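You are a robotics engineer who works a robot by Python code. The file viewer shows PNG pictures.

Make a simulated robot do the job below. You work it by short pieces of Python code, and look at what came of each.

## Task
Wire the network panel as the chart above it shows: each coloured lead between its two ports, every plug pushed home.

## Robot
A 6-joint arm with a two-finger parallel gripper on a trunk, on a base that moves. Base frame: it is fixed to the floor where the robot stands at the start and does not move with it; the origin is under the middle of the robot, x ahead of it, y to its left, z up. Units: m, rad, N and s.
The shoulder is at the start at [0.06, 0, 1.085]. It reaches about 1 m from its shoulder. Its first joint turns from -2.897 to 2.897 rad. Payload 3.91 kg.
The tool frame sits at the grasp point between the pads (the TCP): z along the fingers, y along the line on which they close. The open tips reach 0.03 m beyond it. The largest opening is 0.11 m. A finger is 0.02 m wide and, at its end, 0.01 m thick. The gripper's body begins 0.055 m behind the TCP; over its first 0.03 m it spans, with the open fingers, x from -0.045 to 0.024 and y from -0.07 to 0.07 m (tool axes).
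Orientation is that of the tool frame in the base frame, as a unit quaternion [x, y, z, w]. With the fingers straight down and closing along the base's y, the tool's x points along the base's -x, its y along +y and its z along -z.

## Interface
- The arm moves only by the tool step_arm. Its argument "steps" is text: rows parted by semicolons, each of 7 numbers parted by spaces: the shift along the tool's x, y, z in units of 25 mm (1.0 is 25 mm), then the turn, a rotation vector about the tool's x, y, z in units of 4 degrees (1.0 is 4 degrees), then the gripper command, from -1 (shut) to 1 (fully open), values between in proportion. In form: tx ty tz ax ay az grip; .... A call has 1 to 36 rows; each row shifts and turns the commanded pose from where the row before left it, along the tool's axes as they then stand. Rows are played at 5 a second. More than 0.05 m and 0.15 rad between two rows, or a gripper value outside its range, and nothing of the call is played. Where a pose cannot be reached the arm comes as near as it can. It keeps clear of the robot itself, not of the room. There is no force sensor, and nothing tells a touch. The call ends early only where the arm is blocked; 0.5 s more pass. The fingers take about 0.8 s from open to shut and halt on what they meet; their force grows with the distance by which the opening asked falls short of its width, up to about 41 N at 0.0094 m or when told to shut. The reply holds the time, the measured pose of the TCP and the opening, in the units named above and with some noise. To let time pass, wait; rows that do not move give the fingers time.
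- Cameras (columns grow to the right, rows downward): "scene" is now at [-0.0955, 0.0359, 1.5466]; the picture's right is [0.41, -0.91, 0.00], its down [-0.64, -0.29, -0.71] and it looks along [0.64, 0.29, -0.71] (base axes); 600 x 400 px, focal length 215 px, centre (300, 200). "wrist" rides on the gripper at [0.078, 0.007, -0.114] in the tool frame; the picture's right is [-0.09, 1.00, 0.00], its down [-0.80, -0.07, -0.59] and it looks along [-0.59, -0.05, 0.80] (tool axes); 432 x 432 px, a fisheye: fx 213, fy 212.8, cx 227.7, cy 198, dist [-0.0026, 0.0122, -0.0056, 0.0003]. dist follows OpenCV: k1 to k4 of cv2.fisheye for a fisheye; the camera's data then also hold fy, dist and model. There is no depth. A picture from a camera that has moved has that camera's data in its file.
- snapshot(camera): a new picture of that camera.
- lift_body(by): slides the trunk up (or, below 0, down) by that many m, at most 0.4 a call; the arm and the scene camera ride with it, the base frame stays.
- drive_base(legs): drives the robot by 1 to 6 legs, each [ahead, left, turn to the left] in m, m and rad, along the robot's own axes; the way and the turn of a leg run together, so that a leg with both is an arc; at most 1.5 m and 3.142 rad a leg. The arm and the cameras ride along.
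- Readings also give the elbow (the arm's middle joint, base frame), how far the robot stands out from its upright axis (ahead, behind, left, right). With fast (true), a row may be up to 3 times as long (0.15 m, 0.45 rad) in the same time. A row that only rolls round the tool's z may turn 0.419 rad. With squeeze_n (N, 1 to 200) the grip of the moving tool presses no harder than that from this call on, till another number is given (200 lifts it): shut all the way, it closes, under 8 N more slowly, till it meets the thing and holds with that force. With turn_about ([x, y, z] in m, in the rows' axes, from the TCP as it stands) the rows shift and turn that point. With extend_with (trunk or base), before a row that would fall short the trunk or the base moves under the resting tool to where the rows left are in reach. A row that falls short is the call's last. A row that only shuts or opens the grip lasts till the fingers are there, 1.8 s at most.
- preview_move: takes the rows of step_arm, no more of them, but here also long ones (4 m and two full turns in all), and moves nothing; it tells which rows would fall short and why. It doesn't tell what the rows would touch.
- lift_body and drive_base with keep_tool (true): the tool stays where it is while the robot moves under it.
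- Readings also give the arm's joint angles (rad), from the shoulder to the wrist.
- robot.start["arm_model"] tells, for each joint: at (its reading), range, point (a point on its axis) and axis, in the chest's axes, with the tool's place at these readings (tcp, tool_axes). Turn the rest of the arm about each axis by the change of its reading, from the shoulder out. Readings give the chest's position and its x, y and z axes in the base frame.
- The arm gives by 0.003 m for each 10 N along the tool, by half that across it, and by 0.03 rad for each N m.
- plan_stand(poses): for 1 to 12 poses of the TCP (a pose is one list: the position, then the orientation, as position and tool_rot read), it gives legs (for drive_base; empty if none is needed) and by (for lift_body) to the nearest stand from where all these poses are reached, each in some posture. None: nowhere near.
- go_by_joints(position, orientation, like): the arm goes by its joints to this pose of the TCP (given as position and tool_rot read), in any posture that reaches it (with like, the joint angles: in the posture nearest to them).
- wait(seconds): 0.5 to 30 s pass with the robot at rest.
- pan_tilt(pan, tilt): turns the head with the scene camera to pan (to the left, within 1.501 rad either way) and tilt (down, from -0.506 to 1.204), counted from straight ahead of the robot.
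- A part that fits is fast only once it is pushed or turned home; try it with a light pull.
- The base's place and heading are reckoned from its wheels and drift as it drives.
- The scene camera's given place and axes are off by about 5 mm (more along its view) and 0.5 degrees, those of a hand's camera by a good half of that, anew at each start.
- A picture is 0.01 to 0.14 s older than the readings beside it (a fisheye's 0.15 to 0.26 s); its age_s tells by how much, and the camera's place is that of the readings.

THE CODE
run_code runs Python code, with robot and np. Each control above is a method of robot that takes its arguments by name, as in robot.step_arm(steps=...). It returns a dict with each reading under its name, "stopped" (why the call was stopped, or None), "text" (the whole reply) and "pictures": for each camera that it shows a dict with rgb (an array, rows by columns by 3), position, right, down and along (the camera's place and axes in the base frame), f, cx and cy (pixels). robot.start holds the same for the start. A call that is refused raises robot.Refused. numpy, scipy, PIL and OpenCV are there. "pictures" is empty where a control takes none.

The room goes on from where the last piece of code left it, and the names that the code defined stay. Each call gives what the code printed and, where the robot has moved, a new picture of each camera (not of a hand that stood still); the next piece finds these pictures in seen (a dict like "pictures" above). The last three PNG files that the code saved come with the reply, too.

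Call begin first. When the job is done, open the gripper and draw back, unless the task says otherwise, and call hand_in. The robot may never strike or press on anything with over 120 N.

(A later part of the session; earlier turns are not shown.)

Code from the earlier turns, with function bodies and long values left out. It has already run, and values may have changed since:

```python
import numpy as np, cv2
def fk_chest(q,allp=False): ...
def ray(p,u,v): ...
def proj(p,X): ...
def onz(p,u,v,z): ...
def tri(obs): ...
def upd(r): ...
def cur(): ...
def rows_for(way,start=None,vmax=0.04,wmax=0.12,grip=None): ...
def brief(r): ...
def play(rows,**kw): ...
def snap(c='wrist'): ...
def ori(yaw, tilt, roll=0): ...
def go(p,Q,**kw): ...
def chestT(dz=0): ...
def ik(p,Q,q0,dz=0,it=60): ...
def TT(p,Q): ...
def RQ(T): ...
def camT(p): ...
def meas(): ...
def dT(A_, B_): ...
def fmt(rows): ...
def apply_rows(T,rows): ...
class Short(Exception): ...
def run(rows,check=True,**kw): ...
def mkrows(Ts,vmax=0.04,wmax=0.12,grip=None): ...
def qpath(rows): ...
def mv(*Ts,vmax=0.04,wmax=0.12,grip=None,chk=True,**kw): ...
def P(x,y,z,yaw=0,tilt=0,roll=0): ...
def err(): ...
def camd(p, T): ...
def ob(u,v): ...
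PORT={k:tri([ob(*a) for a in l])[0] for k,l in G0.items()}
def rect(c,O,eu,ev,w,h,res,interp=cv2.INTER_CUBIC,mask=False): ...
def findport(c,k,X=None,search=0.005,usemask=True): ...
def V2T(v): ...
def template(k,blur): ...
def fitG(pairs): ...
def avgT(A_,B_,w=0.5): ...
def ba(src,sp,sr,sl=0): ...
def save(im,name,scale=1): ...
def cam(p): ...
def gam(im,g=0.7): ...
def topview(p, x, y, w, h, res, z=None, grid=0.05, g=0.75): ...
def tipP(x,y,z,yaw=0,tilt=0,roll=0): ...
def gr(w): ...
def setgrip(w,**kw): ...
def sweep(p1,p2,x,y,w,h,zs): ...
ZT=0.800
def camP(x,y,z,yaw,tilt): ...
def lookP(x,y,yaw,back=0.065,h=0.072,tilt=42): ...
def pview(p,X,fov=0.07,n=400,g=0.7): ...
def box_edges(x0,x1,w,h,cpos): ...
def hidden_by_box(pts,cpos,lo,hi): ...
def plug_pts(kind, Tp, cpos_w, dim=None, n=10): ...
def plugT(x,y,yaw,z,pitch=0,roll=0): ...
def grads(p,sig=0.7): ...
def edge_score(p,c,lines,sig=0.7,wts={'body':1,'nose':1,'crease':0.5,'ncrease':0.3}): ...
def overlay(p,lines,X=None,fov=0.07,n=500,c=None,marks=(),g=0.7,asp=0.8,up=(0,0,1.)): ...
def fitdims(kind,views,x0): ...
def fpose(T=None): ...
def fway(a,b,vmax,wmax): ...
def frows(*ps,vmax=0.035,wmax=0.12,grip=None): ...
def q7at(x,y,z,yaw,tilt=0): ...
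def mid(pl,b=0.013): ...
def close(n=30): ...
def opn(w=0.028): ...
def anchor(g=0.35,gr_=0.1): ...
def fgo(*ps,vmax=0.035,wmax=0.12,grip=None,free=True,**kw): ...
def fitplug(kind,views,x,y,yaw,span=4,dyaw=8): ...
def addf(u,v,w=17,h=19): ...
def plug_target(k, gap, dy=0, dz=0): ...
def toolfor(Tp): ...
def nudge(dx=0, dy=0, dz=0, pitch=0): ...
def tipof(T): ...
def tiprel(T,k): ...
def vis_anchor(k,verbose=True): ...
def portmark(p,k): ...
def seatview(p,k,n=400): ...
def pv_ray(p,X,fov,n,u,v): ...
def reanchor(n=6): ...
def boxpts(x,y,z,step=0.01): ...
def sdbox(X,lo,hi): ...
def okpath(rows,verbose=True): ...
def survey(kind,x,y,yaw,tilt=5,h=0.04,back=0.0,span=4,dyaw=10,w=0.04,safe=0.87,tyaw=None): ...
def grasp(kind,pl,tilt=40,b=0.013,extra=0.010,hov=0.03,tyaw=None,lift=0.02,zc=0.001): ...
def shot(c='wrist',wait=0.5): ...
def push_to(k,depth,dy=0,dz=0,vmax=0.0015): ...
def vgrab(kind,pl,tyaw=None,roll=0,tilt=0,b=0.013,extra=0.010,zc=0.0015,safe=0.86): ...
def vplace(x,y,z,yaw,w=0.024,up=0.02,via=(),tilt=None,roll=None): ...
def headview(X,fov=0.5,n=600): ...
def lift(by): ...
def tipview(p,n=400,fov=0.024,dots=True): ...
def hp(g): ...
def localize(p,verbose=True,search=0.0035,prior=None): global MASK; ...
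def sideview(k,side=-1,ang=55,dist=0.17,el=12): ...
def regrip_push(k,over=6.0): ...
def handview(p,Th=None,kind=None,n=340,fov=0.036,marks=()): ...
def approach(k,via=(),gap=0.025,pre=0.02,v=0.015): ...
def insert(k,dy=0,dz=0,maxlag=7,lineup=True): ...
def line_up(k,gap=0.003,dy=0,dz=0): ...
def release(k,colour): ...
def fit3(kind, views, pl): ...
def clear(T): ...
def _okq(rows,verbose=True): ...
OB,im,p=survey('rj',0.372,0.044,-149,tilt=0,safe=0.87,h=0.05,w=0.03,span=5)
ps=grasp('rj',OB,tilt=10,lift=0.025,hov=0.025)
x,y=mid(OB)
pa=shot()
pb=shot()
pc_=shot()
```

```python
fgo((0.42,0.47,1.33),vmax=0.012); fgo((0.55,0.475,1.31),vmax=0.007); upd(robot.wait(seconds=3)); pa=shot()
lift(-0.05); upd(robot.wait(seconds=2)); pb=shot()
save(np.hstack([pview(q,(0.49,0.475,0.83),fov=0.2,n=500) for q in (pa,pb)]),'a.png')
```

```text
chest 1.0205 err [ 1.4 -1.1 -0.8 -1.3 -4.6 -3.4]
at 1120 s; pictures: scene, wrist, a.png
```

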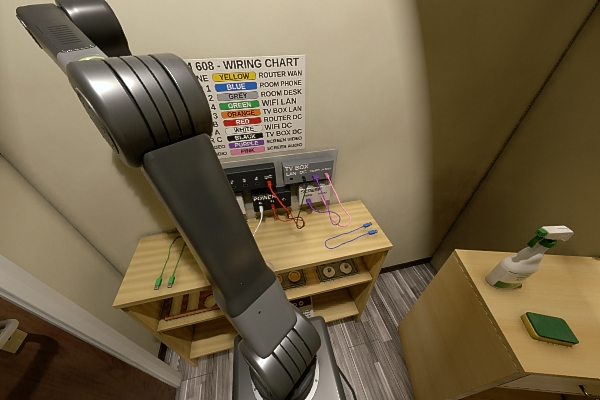

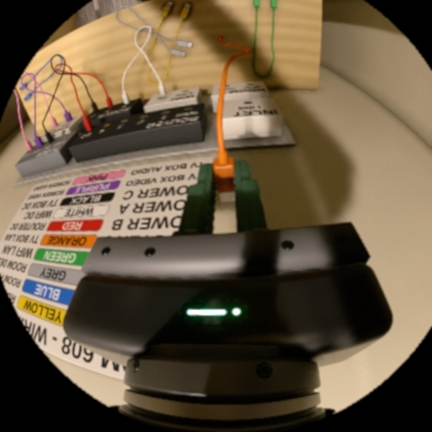

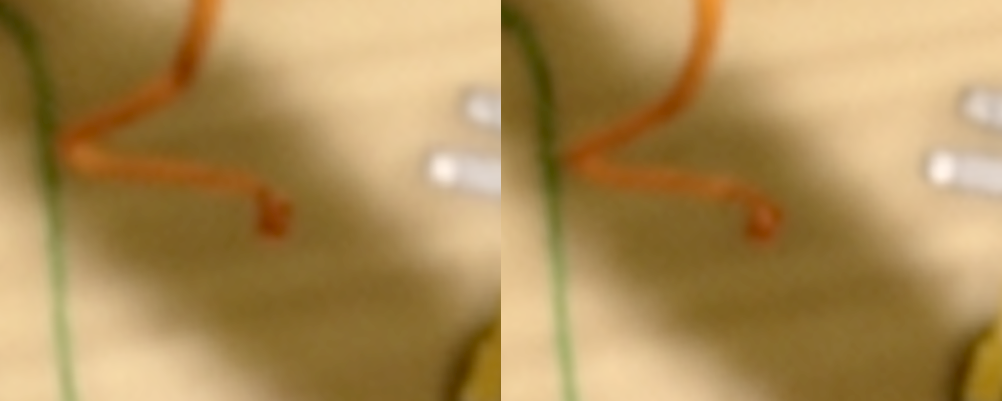

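```python
print(fpose())
import inspect
p=shot('scene')
save(p['rgb'],'a.png',2)
```

```text
[ 0.5509  0.4743  1.2596 -0.0433 10.0027  0.0845]
at 1121 s; pictures: scene, wrist, a.png
```

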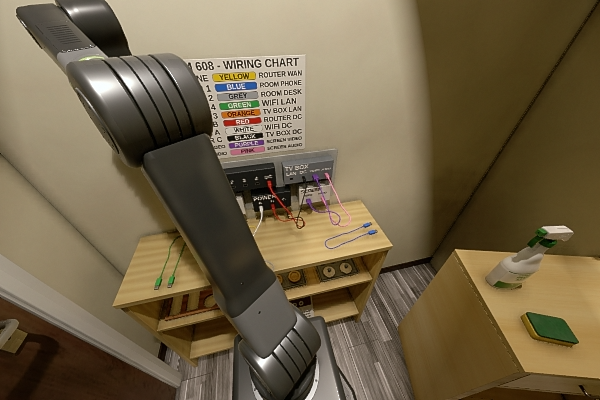

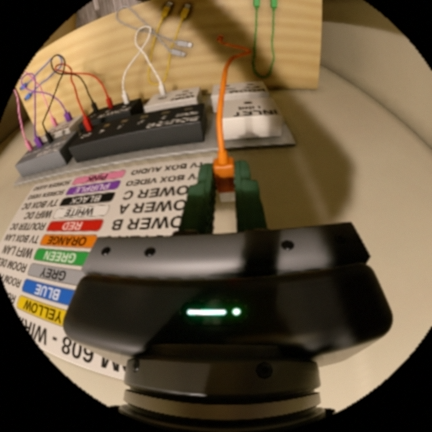

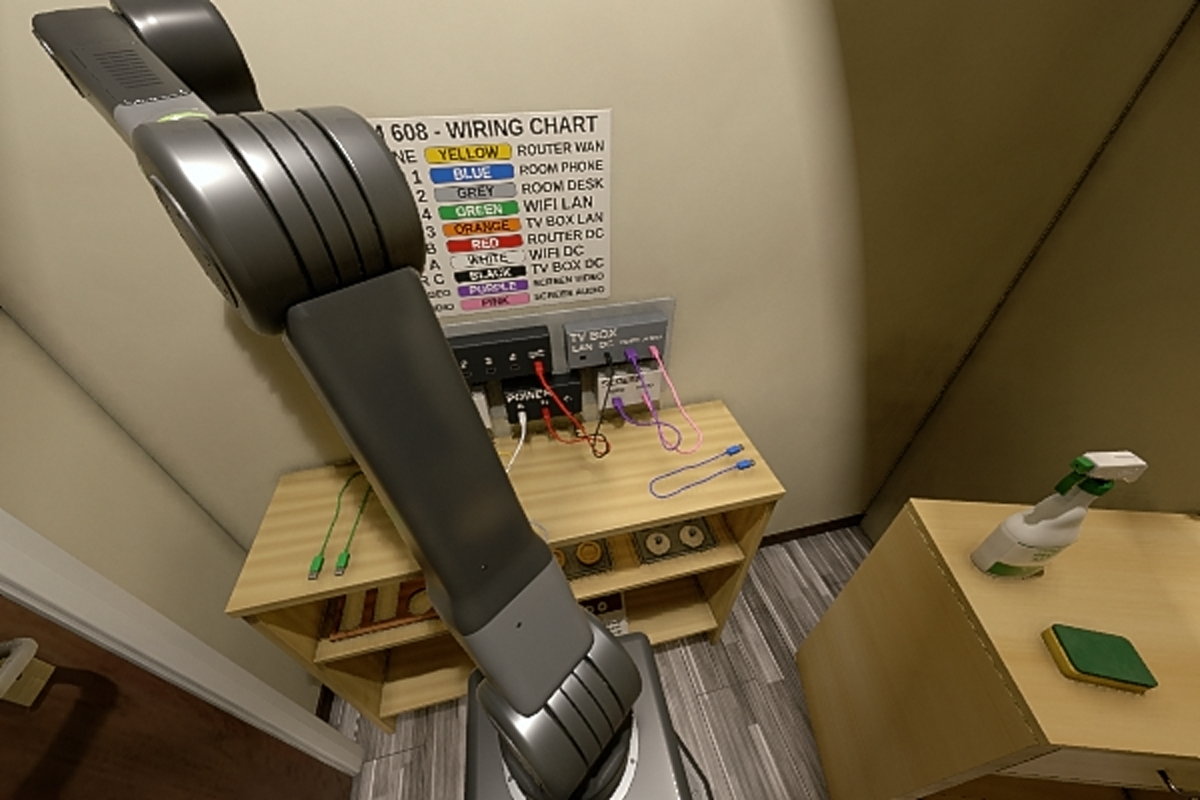

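```python
p0=shot()
fgo((0.545,0.474,1.235),vmax=0.012)
p1=shot()
save(np.hstack([pview(p,[0.47,0.47,0.83],fov=0.25,n=500) for p in (p0,p1)]),'a.png',1)
```

```text
at 1124 s; pictures: scene, wrist, a.png
```

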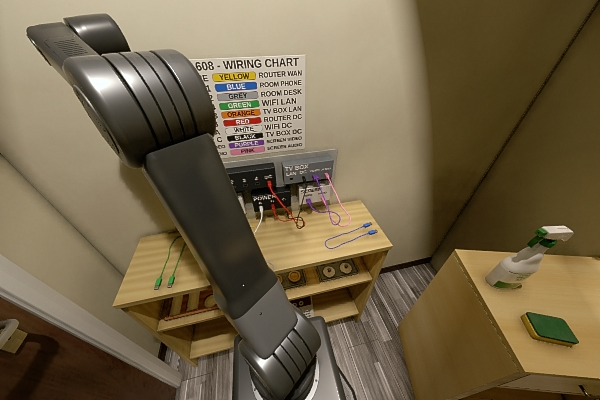

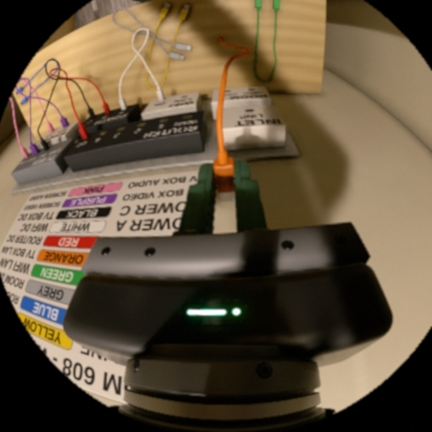

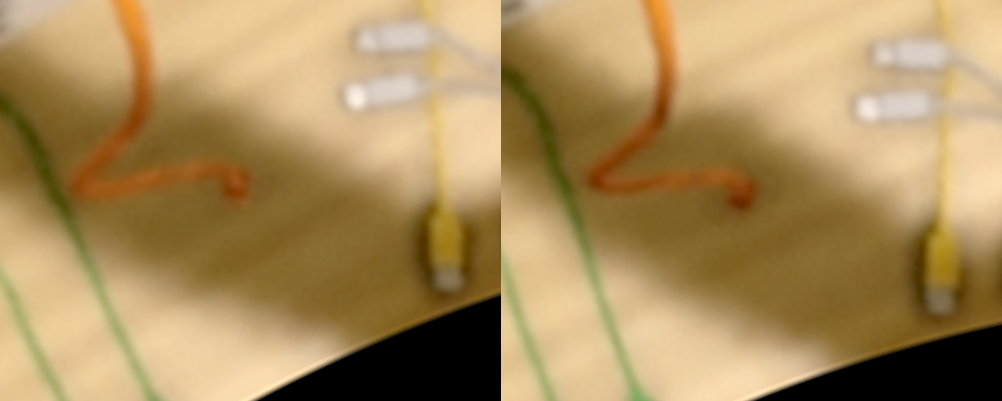

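```python
fgo((0.525,0.47,1.215),vmax=0.012)
p0=shot()
fgo((0.505,0.46,1.195),vmax=0.012)
p1=shot()
save(np.hstack([pview(p,[0.47,0.47,0.83],fov=0.25,n=500) for p in (p0,p1)]),'a.png',1)
```

```text
at 1128 s; pictures: scene, wrist, a.png
```

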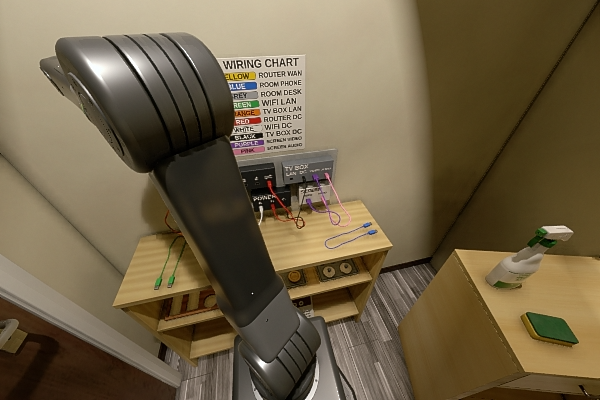

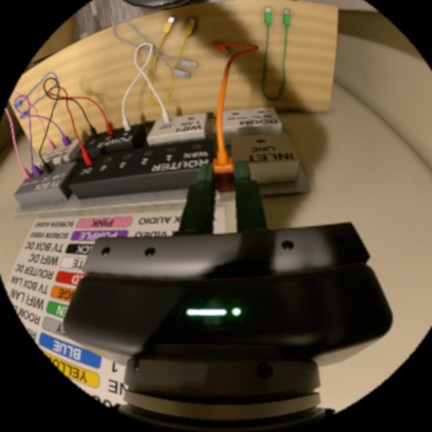

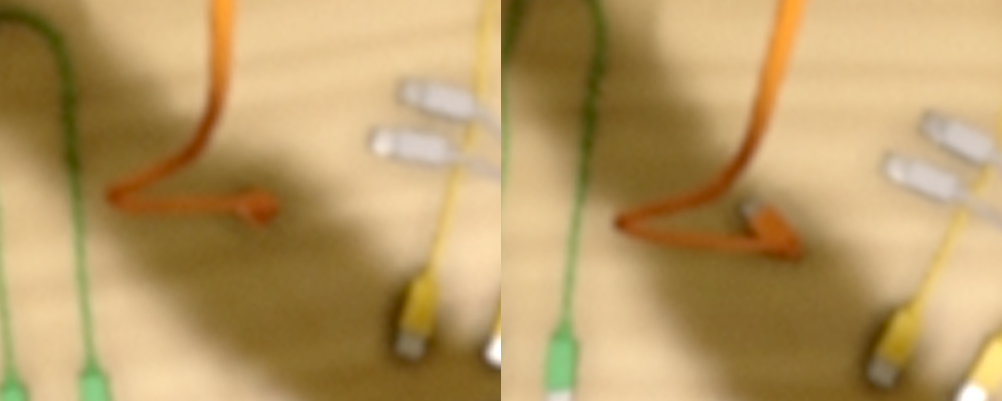

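```python
fgo((0.495,0.46,1.175),vmax=0.012)
p0=shot()
fgo((0.495,0.45,1.15),vmax=0.012)
p1=shot()
save(np.hstack([pview(p,[0.46,0.47,0.81],fov=0.25,n=500) for p in (p0,p1)]),'a.png',1)
```

```text
at 1131 s; pictures: scene, wrist, a.png
```

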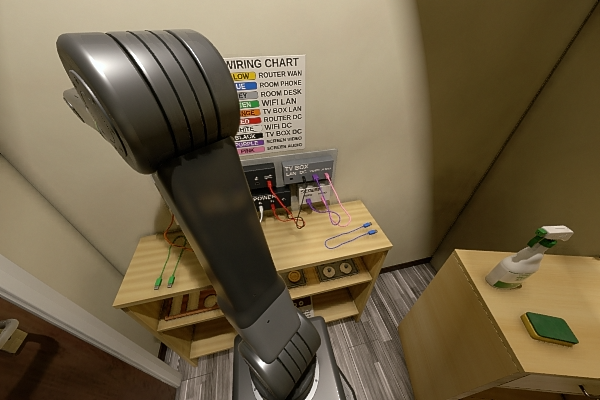

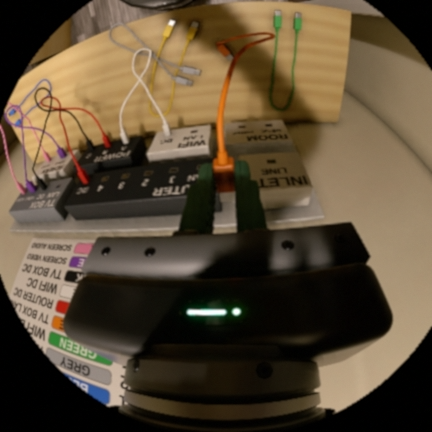

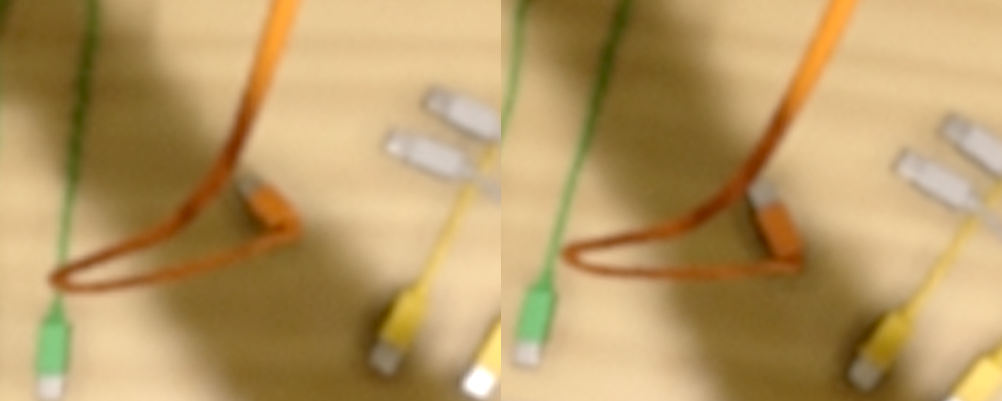

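```python
fgo((0.495,0.40,1.15),vmax=0.015)
lift(-0.06)
p0=shot()
fgo((0.50,0.33,1.12),vmax=0.015)
lift(-0.06)
p1=shot(); print(fpose())
save(np.hstack([pview(p,[0.44,0.44,0.81],fov=0.3,n=500) for p in (p0,p1)]),'a.png',1)
```

```text
chest 0.9605 err [-0.6 -1.5  1.1  0.7 -1.4 -1.9]
chest 0.9009 err [ 0.6  0.6  0.5 -6.7 -0.5 -0.6]
[ 0.5005  0.3305  1.0603 -0.1227 10.0881  0.0564]
at 1139 s; pictures: scene, wrist, a.png
```

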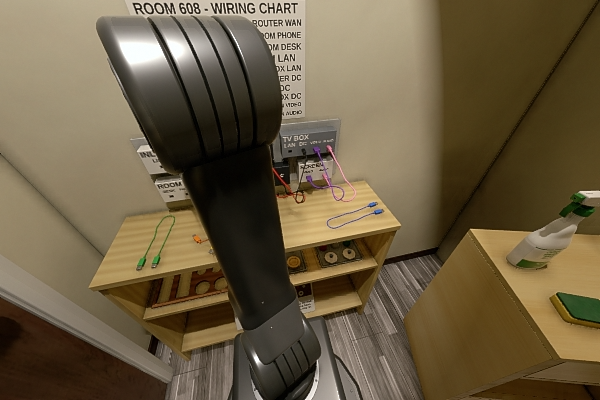

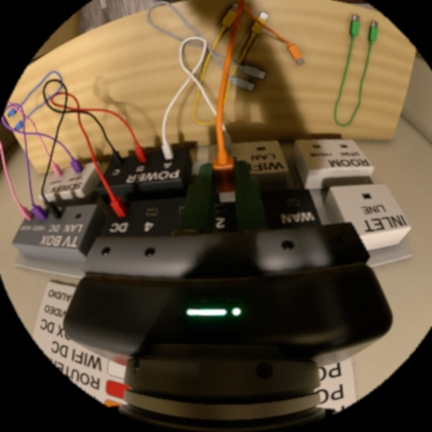

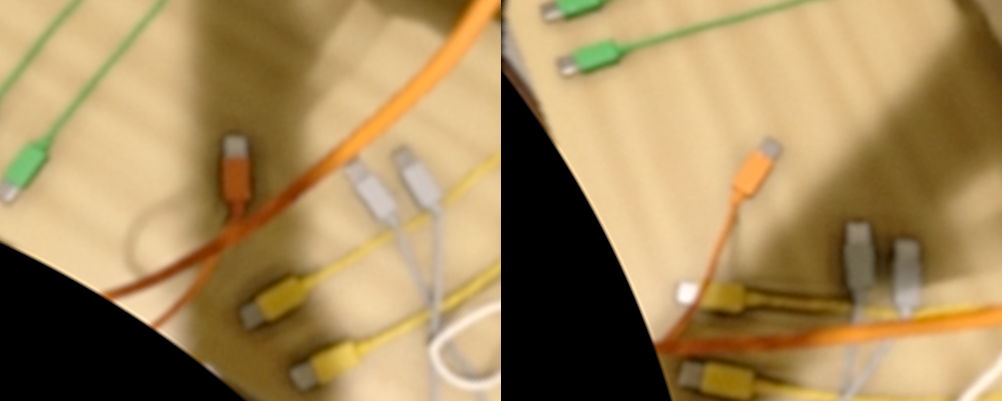

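```python
fgo((0.50,0.30,1.11),vmax=0.015)
lift(-0.06)
fgo((0.50,0.28,1.10),vmax=0.015)
lift(-0.06)
print(fpose(), fpose(toolfor(plug_target('r3',0.025))))
p=approach('r3')
save(np.hstack([handview(p,n=450,fov=0.05,marks=portmark(p,'r3')),tipview(p,n=450)[:405]]) if False else handview(p,n=500,fov=0.05,marks=portmark(p,'r3')),'a.png',1)
save(tipview(p,n=500),'b.png',1)
```

```text
chest 0.8401 err [ 0.6  0.2  1.4 -6.  -0.4 -0.5]
chest 0.7797 err [ 0.3  0.  -0.5 -5.2  1.4 -0.4]
[ 0.5008  0.28    1.039  -0.1286 10.0821 -0.0153] [ 0.5401  0.2715  1.014   0.     10.      0.    ]
tip rel port [-24.88  -0.43   0.21]
features 22
at 1148 s; pictures: scene, wrist, a.png, b.png
```

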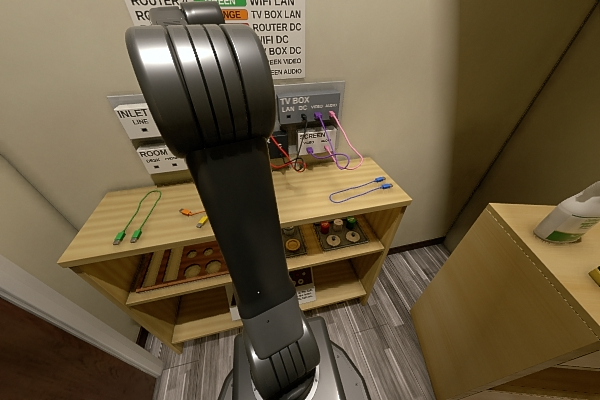

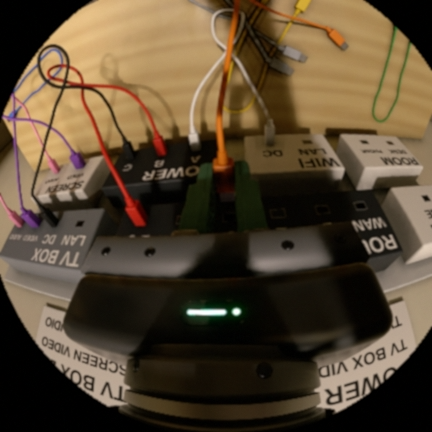

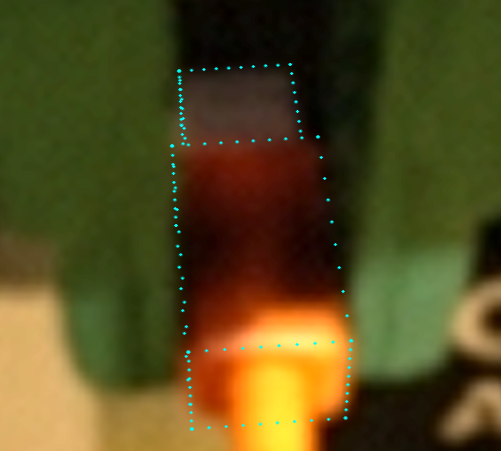

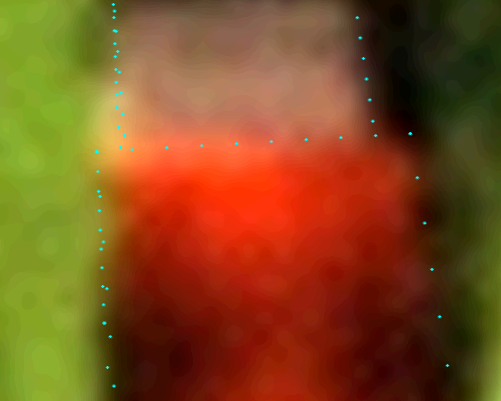

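```python
ok,im=insert('r3'); save(im,'a.png',1.5)
```

```text
lined up [-2.94  0.22  0.39] nf 12
0.5>-0.1(0.4,0.0) | 2.0>1.5(0.1,-0.2) | 3.5>2.6(-0.2,-0.1) | 5.0>3.5(-0.2,-0.2) | 6.5>5.6(-0.2,-0.2) | 8.0>6.2(-0.1,-0.1) | 9.5>7.0(-0.2,-0.1) | 11.0>7.8(-0.2,-0.2) | 12.5>8.4(-0.2,-0.1) | 14.0>11.2(-0.2,-0.2) | 15.5>12.3(-0.2,-0.2) | 17.0>12.4(-0.1,-0.2) | 18.5>12.4(-0.2,-0.2) nf 11
HOME at 12.45 of 13.0; under pull 12.42; again 12.49
at 1171 s; pictures: scene, wrist, a.png
```

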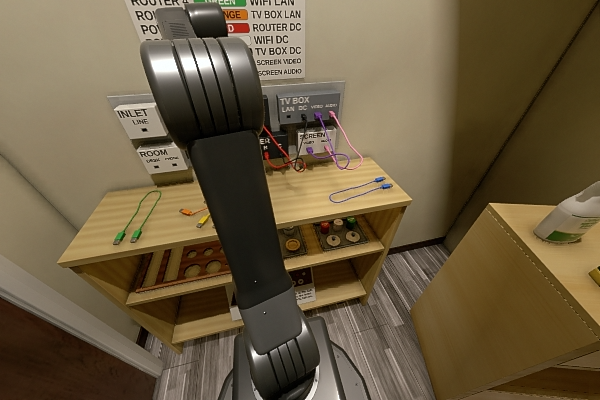

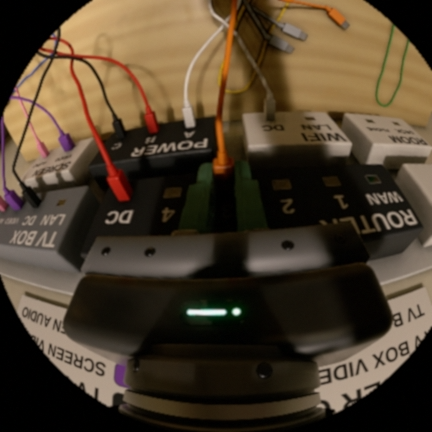

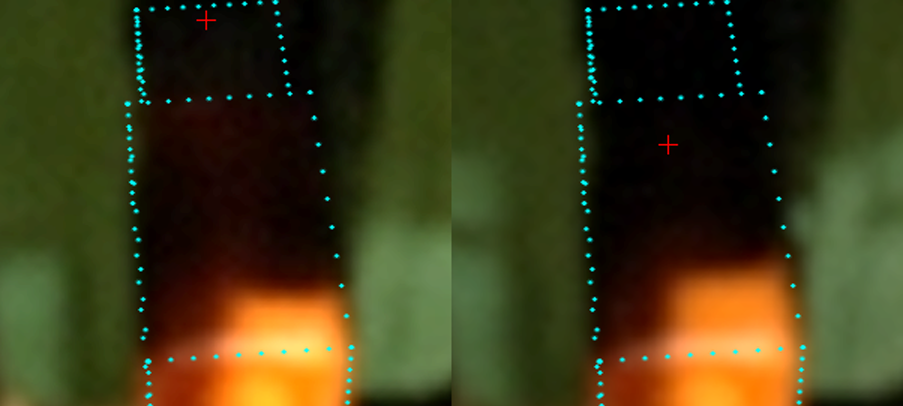

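```python
im=release('r3','orange'); save(im,'a.png',1.5)
p=shot()
save(topview(p,0.46,0.40,0.45,0.30,0.0005),'b.png',1)
save(headview([0.45,0.35,0.87],fov=0.6,n=700),'c.png',1)
```

```text
at 1175 s; pictures: scene, wrist, a.png, b.png, c.png
```

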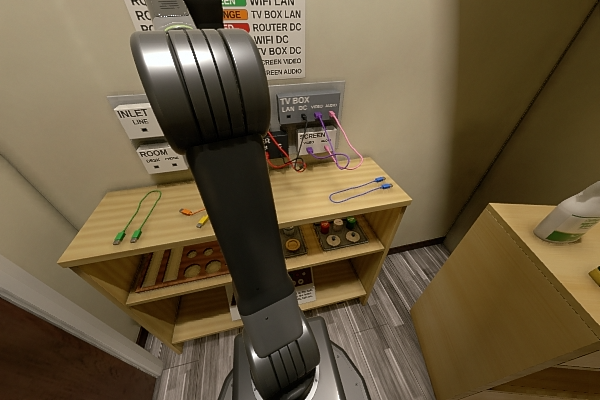

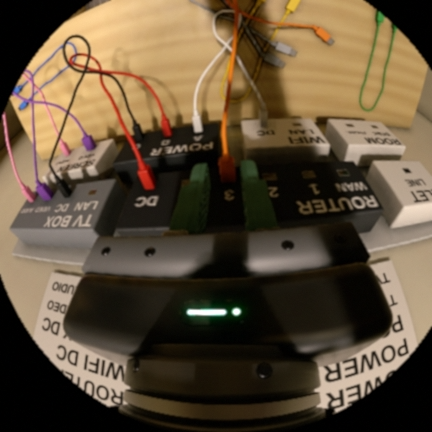

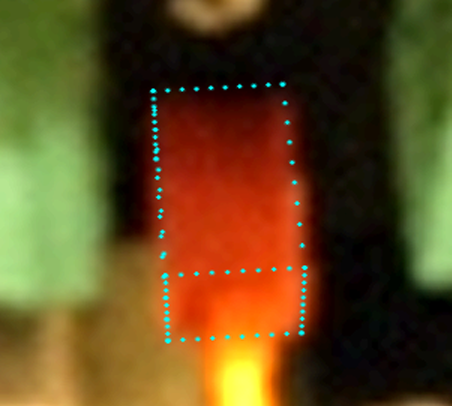

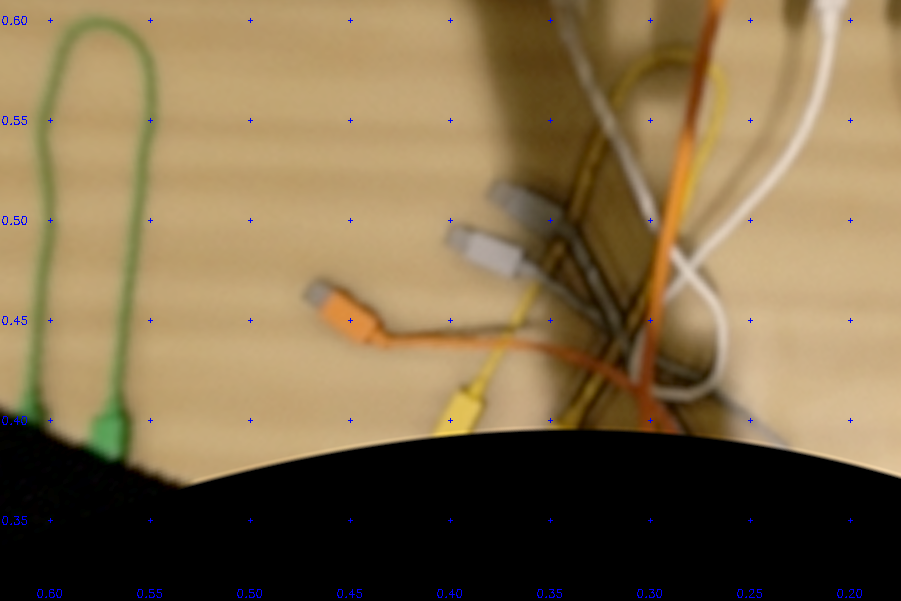

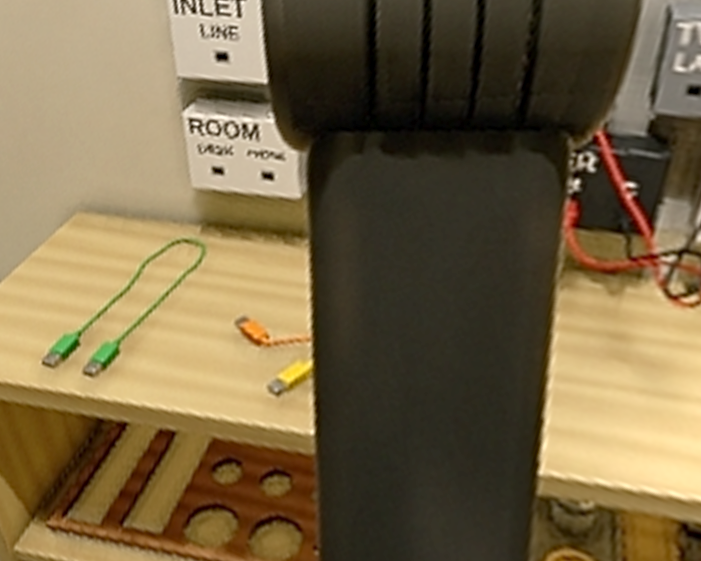

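```python
fgo((0.52,0.30,1.08),(0.48,0.45,1.03,30,10,0),(0.455,0.455,0.92,53,10,0),grip=0.03)
pl,im,p=survey('rj',0.461,0.461,53,tilt=10,span=6,dyaw=14,w=0.03)
v,im2=fit3('rj',[p],pl)
save(np.hstack([im,im2]),'a.png',1.5)
```

```text
plug [ 0.4576  0.4594 53.4483] score 0.457
dx dy yaw dz pitch(down) roll [ 0.6  0.8 -0.3 -1.1 -1.8  5.7]
at 1179 s; pictures: scene, wrist, a.png
```

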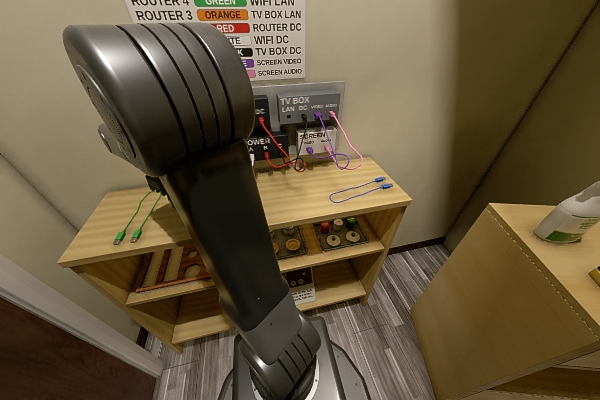

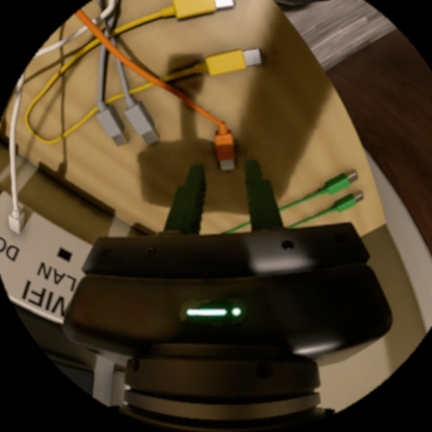

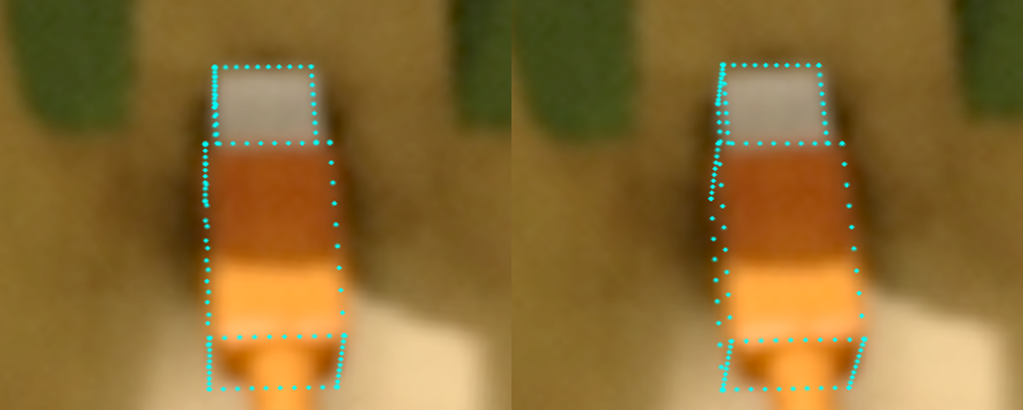

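```python
ps=grasp('rj',pl,tilt=10)
print(ps[-1]['read']['opening'])
save(np.hstack([handview(q,n=340,fov=0.05) for q in ps]),'a.png',1.3)
```

```text
opening 0.0137
err at grasp [-0.4 -0.6  0.6  2.   3.4  4.6]
0.0137
at 1185 s; pictures: scene, wrist, a.png
```

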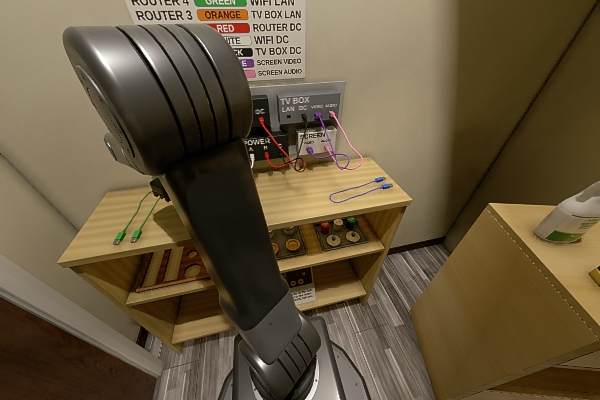

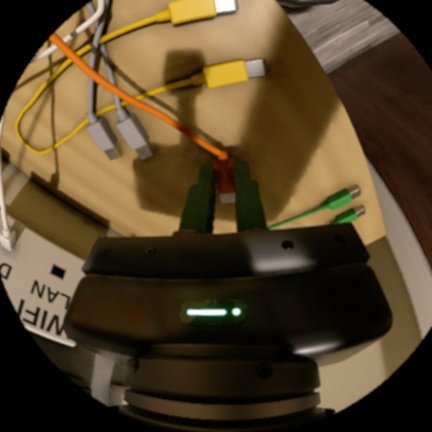

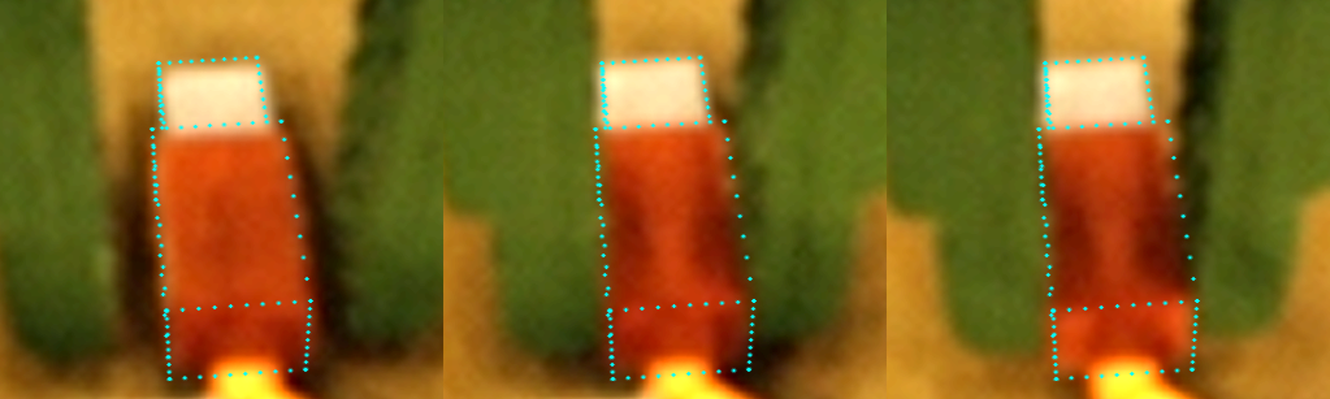

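```python
fgo((0.455,0.45,0.92,30,10,0),(0.47,0.41,1.03,0,10,0),(0.48,0.30,1.10,0,10,0),vmax=0.02,free=False)
p0=shot()
fgo((0.49,0.14,1.10,0,10,0),vmax=0.02)
p1=shot()
p=approach('tv_lan',via=[(0.50,0.0946,1.05,0,10,0)])
save(np.hstack([p0['rgb'],p1['rgb']]),'b.png',1.3)
save(handview(p,n=400,fov=0.05,marks=portmark(p,'tv_lan')),'a.png',1)
```

```text
tip rel port [-24.81  -1.27  -0.32]
features 14
at 1197 s; pictures: scene, wrist, b.png, a.png
```

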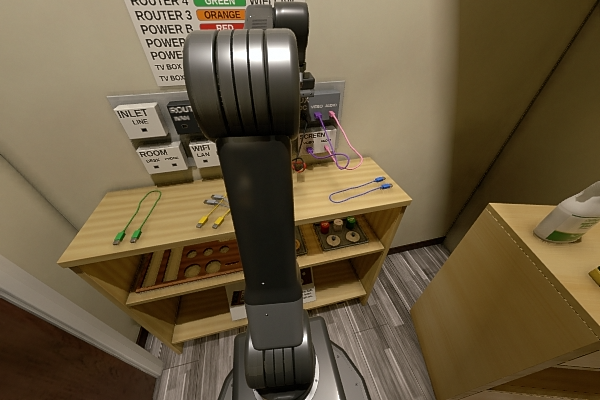

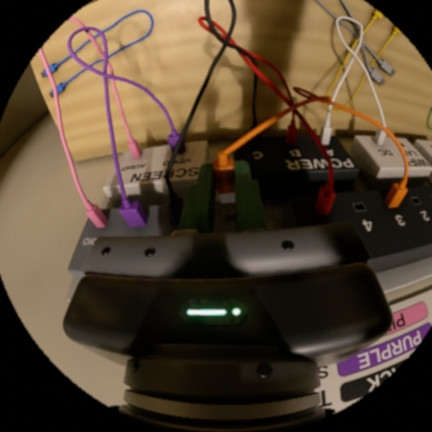

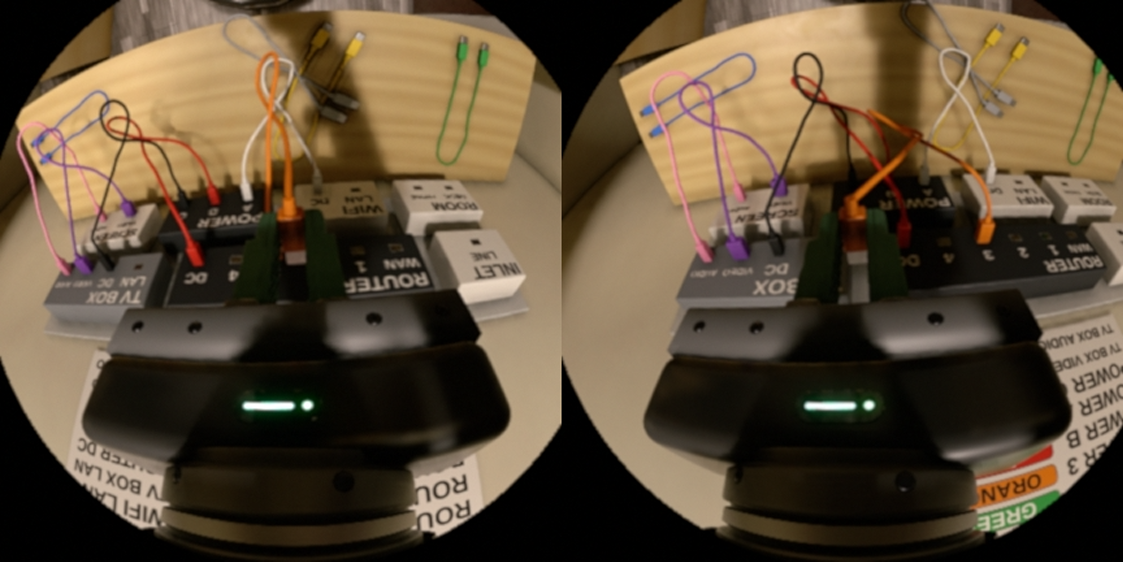

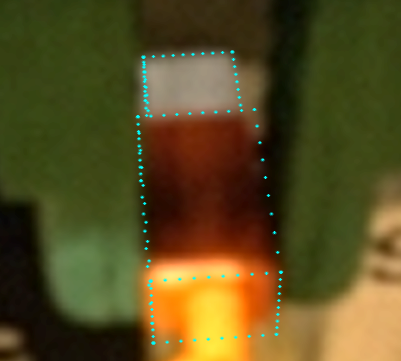

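```python
ok,im=insert('tv_lan'); save(im,'a.png',1.2)
if ok: save(release('tv_lan','orange'),'b.png',1.3)
```

```text
lined up [-3.03 -0.29 -0.01] nf 8
0.5>0.7(-0.2,-0.2) | 2.0>1.8(-0.2,-0.1) | 3.5>2.7(-0.3,-0.1) | 5.0>4.6(-0.2,-0.2) | 6.5>5.4(-0.3,-0.2) | 8.0>6.2(-0.5,-0.2) | 9.5>6.5(-0.5,-0.2) | 11.0>7.4(-0.5,-0.1) | 12.5>8.0(-0.5,-0.2) | 14.0>10.6(-0.6,-0.2) | 15.5>12.0(-0.5,-0.1) | 17.0>11.9(-0.5,-0.2) nf 9
HOME at 11.94 of 13.0; under pull 11.96; again 12.01
at 1221 s; pictures: scene, wrist, a.png, b.png
```

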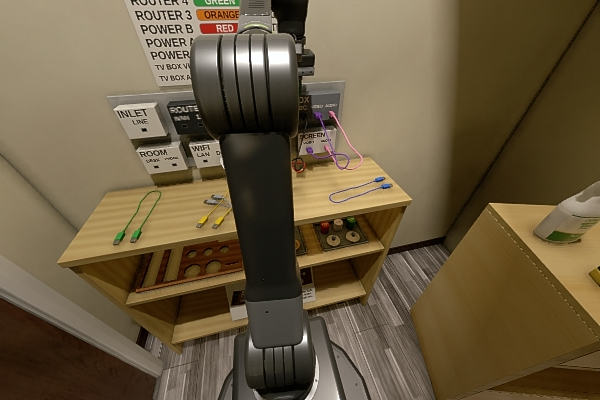

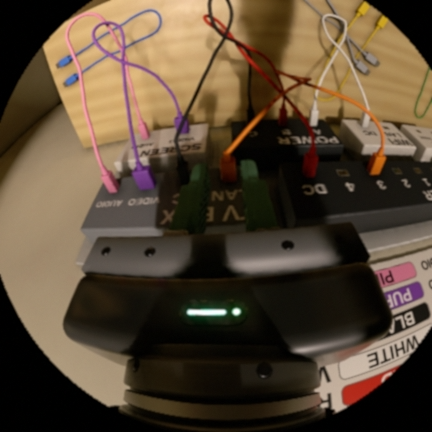

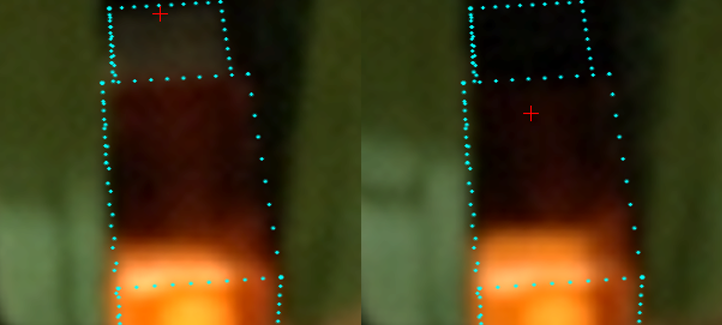

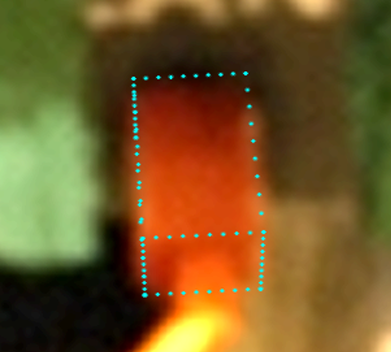

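```python
fgo((0.52,0.10,1.11),(0.49,0.40,1.11,0,10,0),(0.48,0.44,1.0,40,5,0),(0.485,0.41,0.90,70,5,0),grip=0.03)
p=shot()
save(topview(p,0.45,0.34,0.34,0.26,0.00035),'b.png',1)
```

```text
at 1226 s; pictures: scene, wrist, b.png
```

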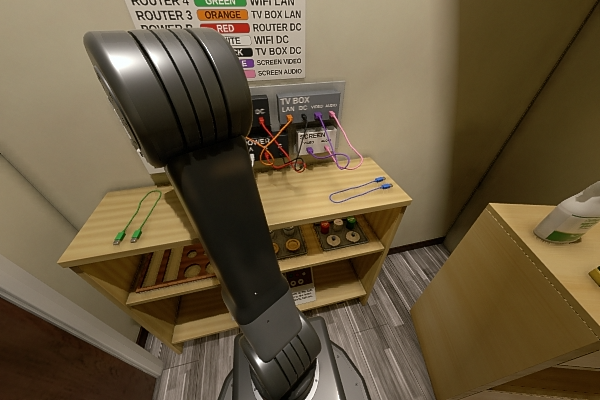

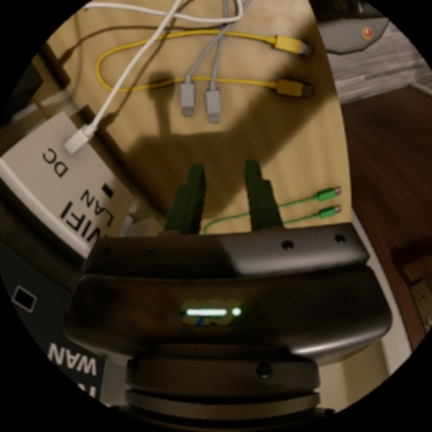

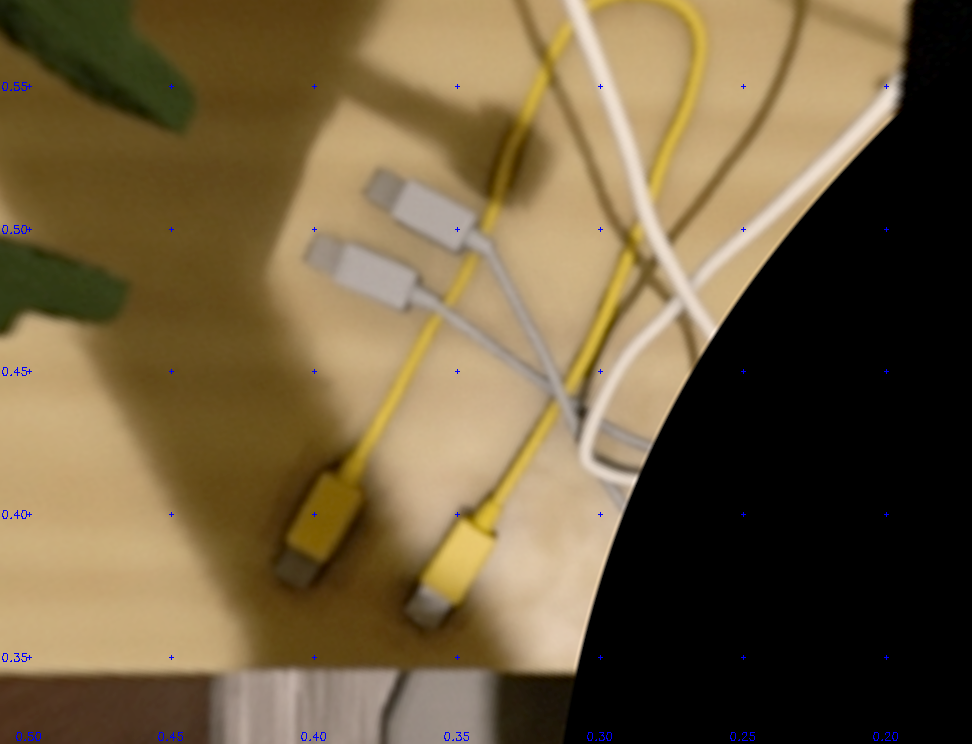

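```python
pl,im,p=survey('rj',0.511,0.369,63,tilt=10,span=5,dyaw=10,w=0.03,h=0.045)
pl2,im2=fitplug('rj',[p],0.489,0.39,68,5,10)
a=np.radians(pl[2]); d=np.array(mid(pl2))-np.array(mid(pl)); print('lateral',-d[0]*np.sin(a)+d[1]*np.cos(a),'along',d[0]*np.cos(a)+d[1]*np.sin(a))
save(np.hstack([im,im2]),'a.png',1.5)
```

```text
plug [ 0.5084  0.3694 62.6288] score 0.428
plug [ 0.4834  0.384  70.1689] score 0.279
lateral 0.02719726123807481 along 0.0016285725580747375
at 1228 s; pictures: scene, wrist, a.png
```

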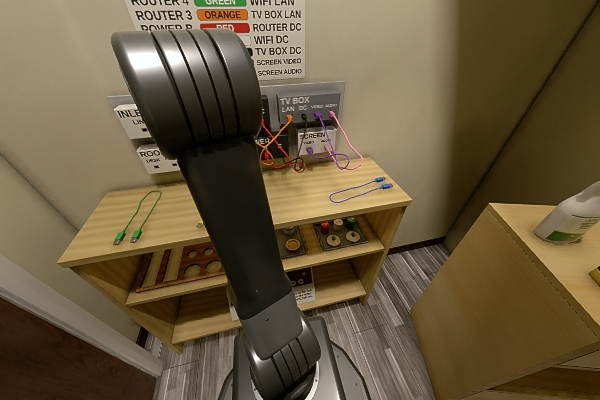

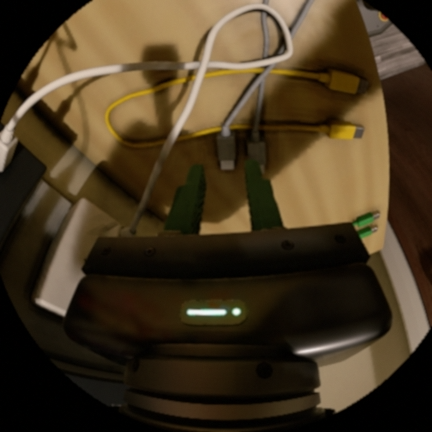

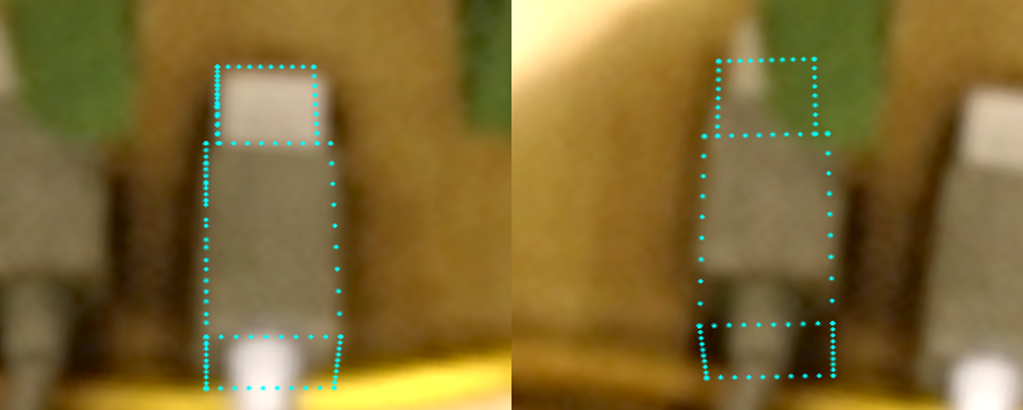

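```python
pl=np.array([0.5088,0.3686,61.0])
ps=grasp('rj',pl,tilt=30,extra=0.007)
save(np.hstack([handview(q,n=340,fov=0.05) for q in ps]),'a.png',1.3)
```

```text
clearance (np.float64(-0.001486101273938778), 'wifi_dc')
Traceback (most recent call last):
  File "code129", line 2, in <module>
    ps=grasp('rj',pl,tilt=30,extra=0.007)
  File "code54", line 6, in grasp
    fgo((x,y,zf),vmax=0.007,free=False); e=err(); p0=shot()
    ~~~^^^^^^^^^^^^^^^^^^^^^^^^^^^^^^^^
  File "code34", line 8, in fgo
    if not okpath(rows): raise Short()
                         ^^^^^^^^^^^^^
Short
at 1230 s; pictures: scene, wrist
```

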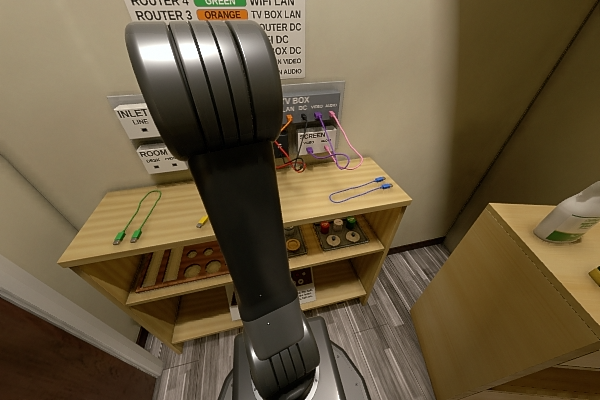

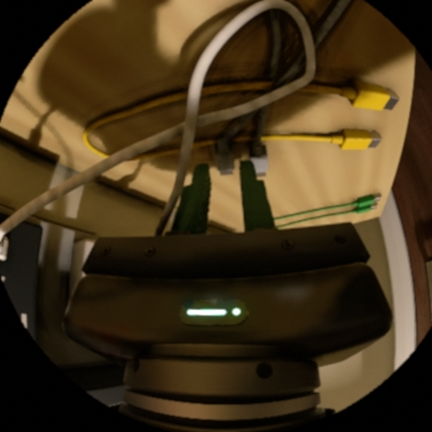

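```python
print(fpose(), PORT['wifi_dc'])
x,y=mid(pl)
for t in (-10,0,5,10,20,25,30,35,40,45):
    zf=ZT+0.01*abs(np.sin(np.radians(t)))+0.001
    print(t,[ (round(c[0]*1e3,1),c[1]) for c in (clear(tipP(x,y,zf+dz,61,t,0)) for dz in (0.0,0.005,0.013,0.03))])
```

```text
[ 0.5029  0.3574  0.819  60.992  29.9429  0.0213] [0.5906 0.3267 0.8976]
-10 [(np.float64(-10.5), 'boxes'), (np.float64(-10.5), 'boxes'), (np.float64(-10.5), 'boxes'), (np.float64(-10.5), 'boxes')]
0 [(np.float64(-4.4), 'wifi_dc'), (np.float64(-2.6), 'wifi_dc'), (np.float64(-4.6), 'wifi_dc'), (np.float64(2.2), 'boxes')]
5 [(np.float64(-5.3), 'wifi_dc'), (np.float64(-1.6), 'wifi_dc'), (np.float64(-2.9), 'wifi_dc'), (np.float64(7.2), 'boxes')]
10 [(np.float64(-3.4), 'wifi_dc'), (np.float64(-2.6), 'wifi_dc'), (np.float64(-1.5), 'wifi_dc'), (np.float64(12.3), 'boxes')]
20 [(np.float64(-4.7), 'wifi_dc'), (np.float64(-2.3), 'wifi_dc'), (np.float64(2.4), 'wifi_dc'), (np.float64(17.0), 'wifi_dc')]
25 [(np.float64(-2.3), 'wifi_dc'), (np.float64(-1.0), 'wifi_dc'), (np.float64(5.0), 'wifi_dc'), (np.float64(19.9), 'wifi_dc')]
30 [(np.float64(-1.5), 'wifi_dc'), (np.float64(3.5), 'wifi_dc'), (np.float64(7.5), 'wifi_dc'), (np.float64(21.2), 'r3')]
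35 [(np.float64(3.5), 'wifi_dc'), (np.float64(5.0), 'wifi_dc'), (np.float64(12.1), 'wifi_dc'), (np.float64(23.8), 'r3')]
40 [(np.float64(5.0), 'fingers'), (np.float64(10.0), 'fingers'), (np.float64(15.5), 'wifi_dc'), (np.float64(28.4), 'wifi_dc')]
45 [(np.float64(5.0), 'fingers'), (np.float64(10.0), 'fingers'), (np.float64(18.0), 'fingers'), (np.float64(32.4), 'pow_a')]
at 1230 s; pictures: none, as the robot has not moved
```

```python
ps=grasp('rj',pl,tilt=38,extra=0.007,hov=0.02)
save(np.hstack([handview(q,n=340,fov=0.05) for q in ps]),'a.png',1.3)
```

```text
opening 0.0138
err at grasp [-0.6 -2.2  8.8 18.3 -3.3  0.8]
at 1235 s; pictures: scene, wrist, a.png
```

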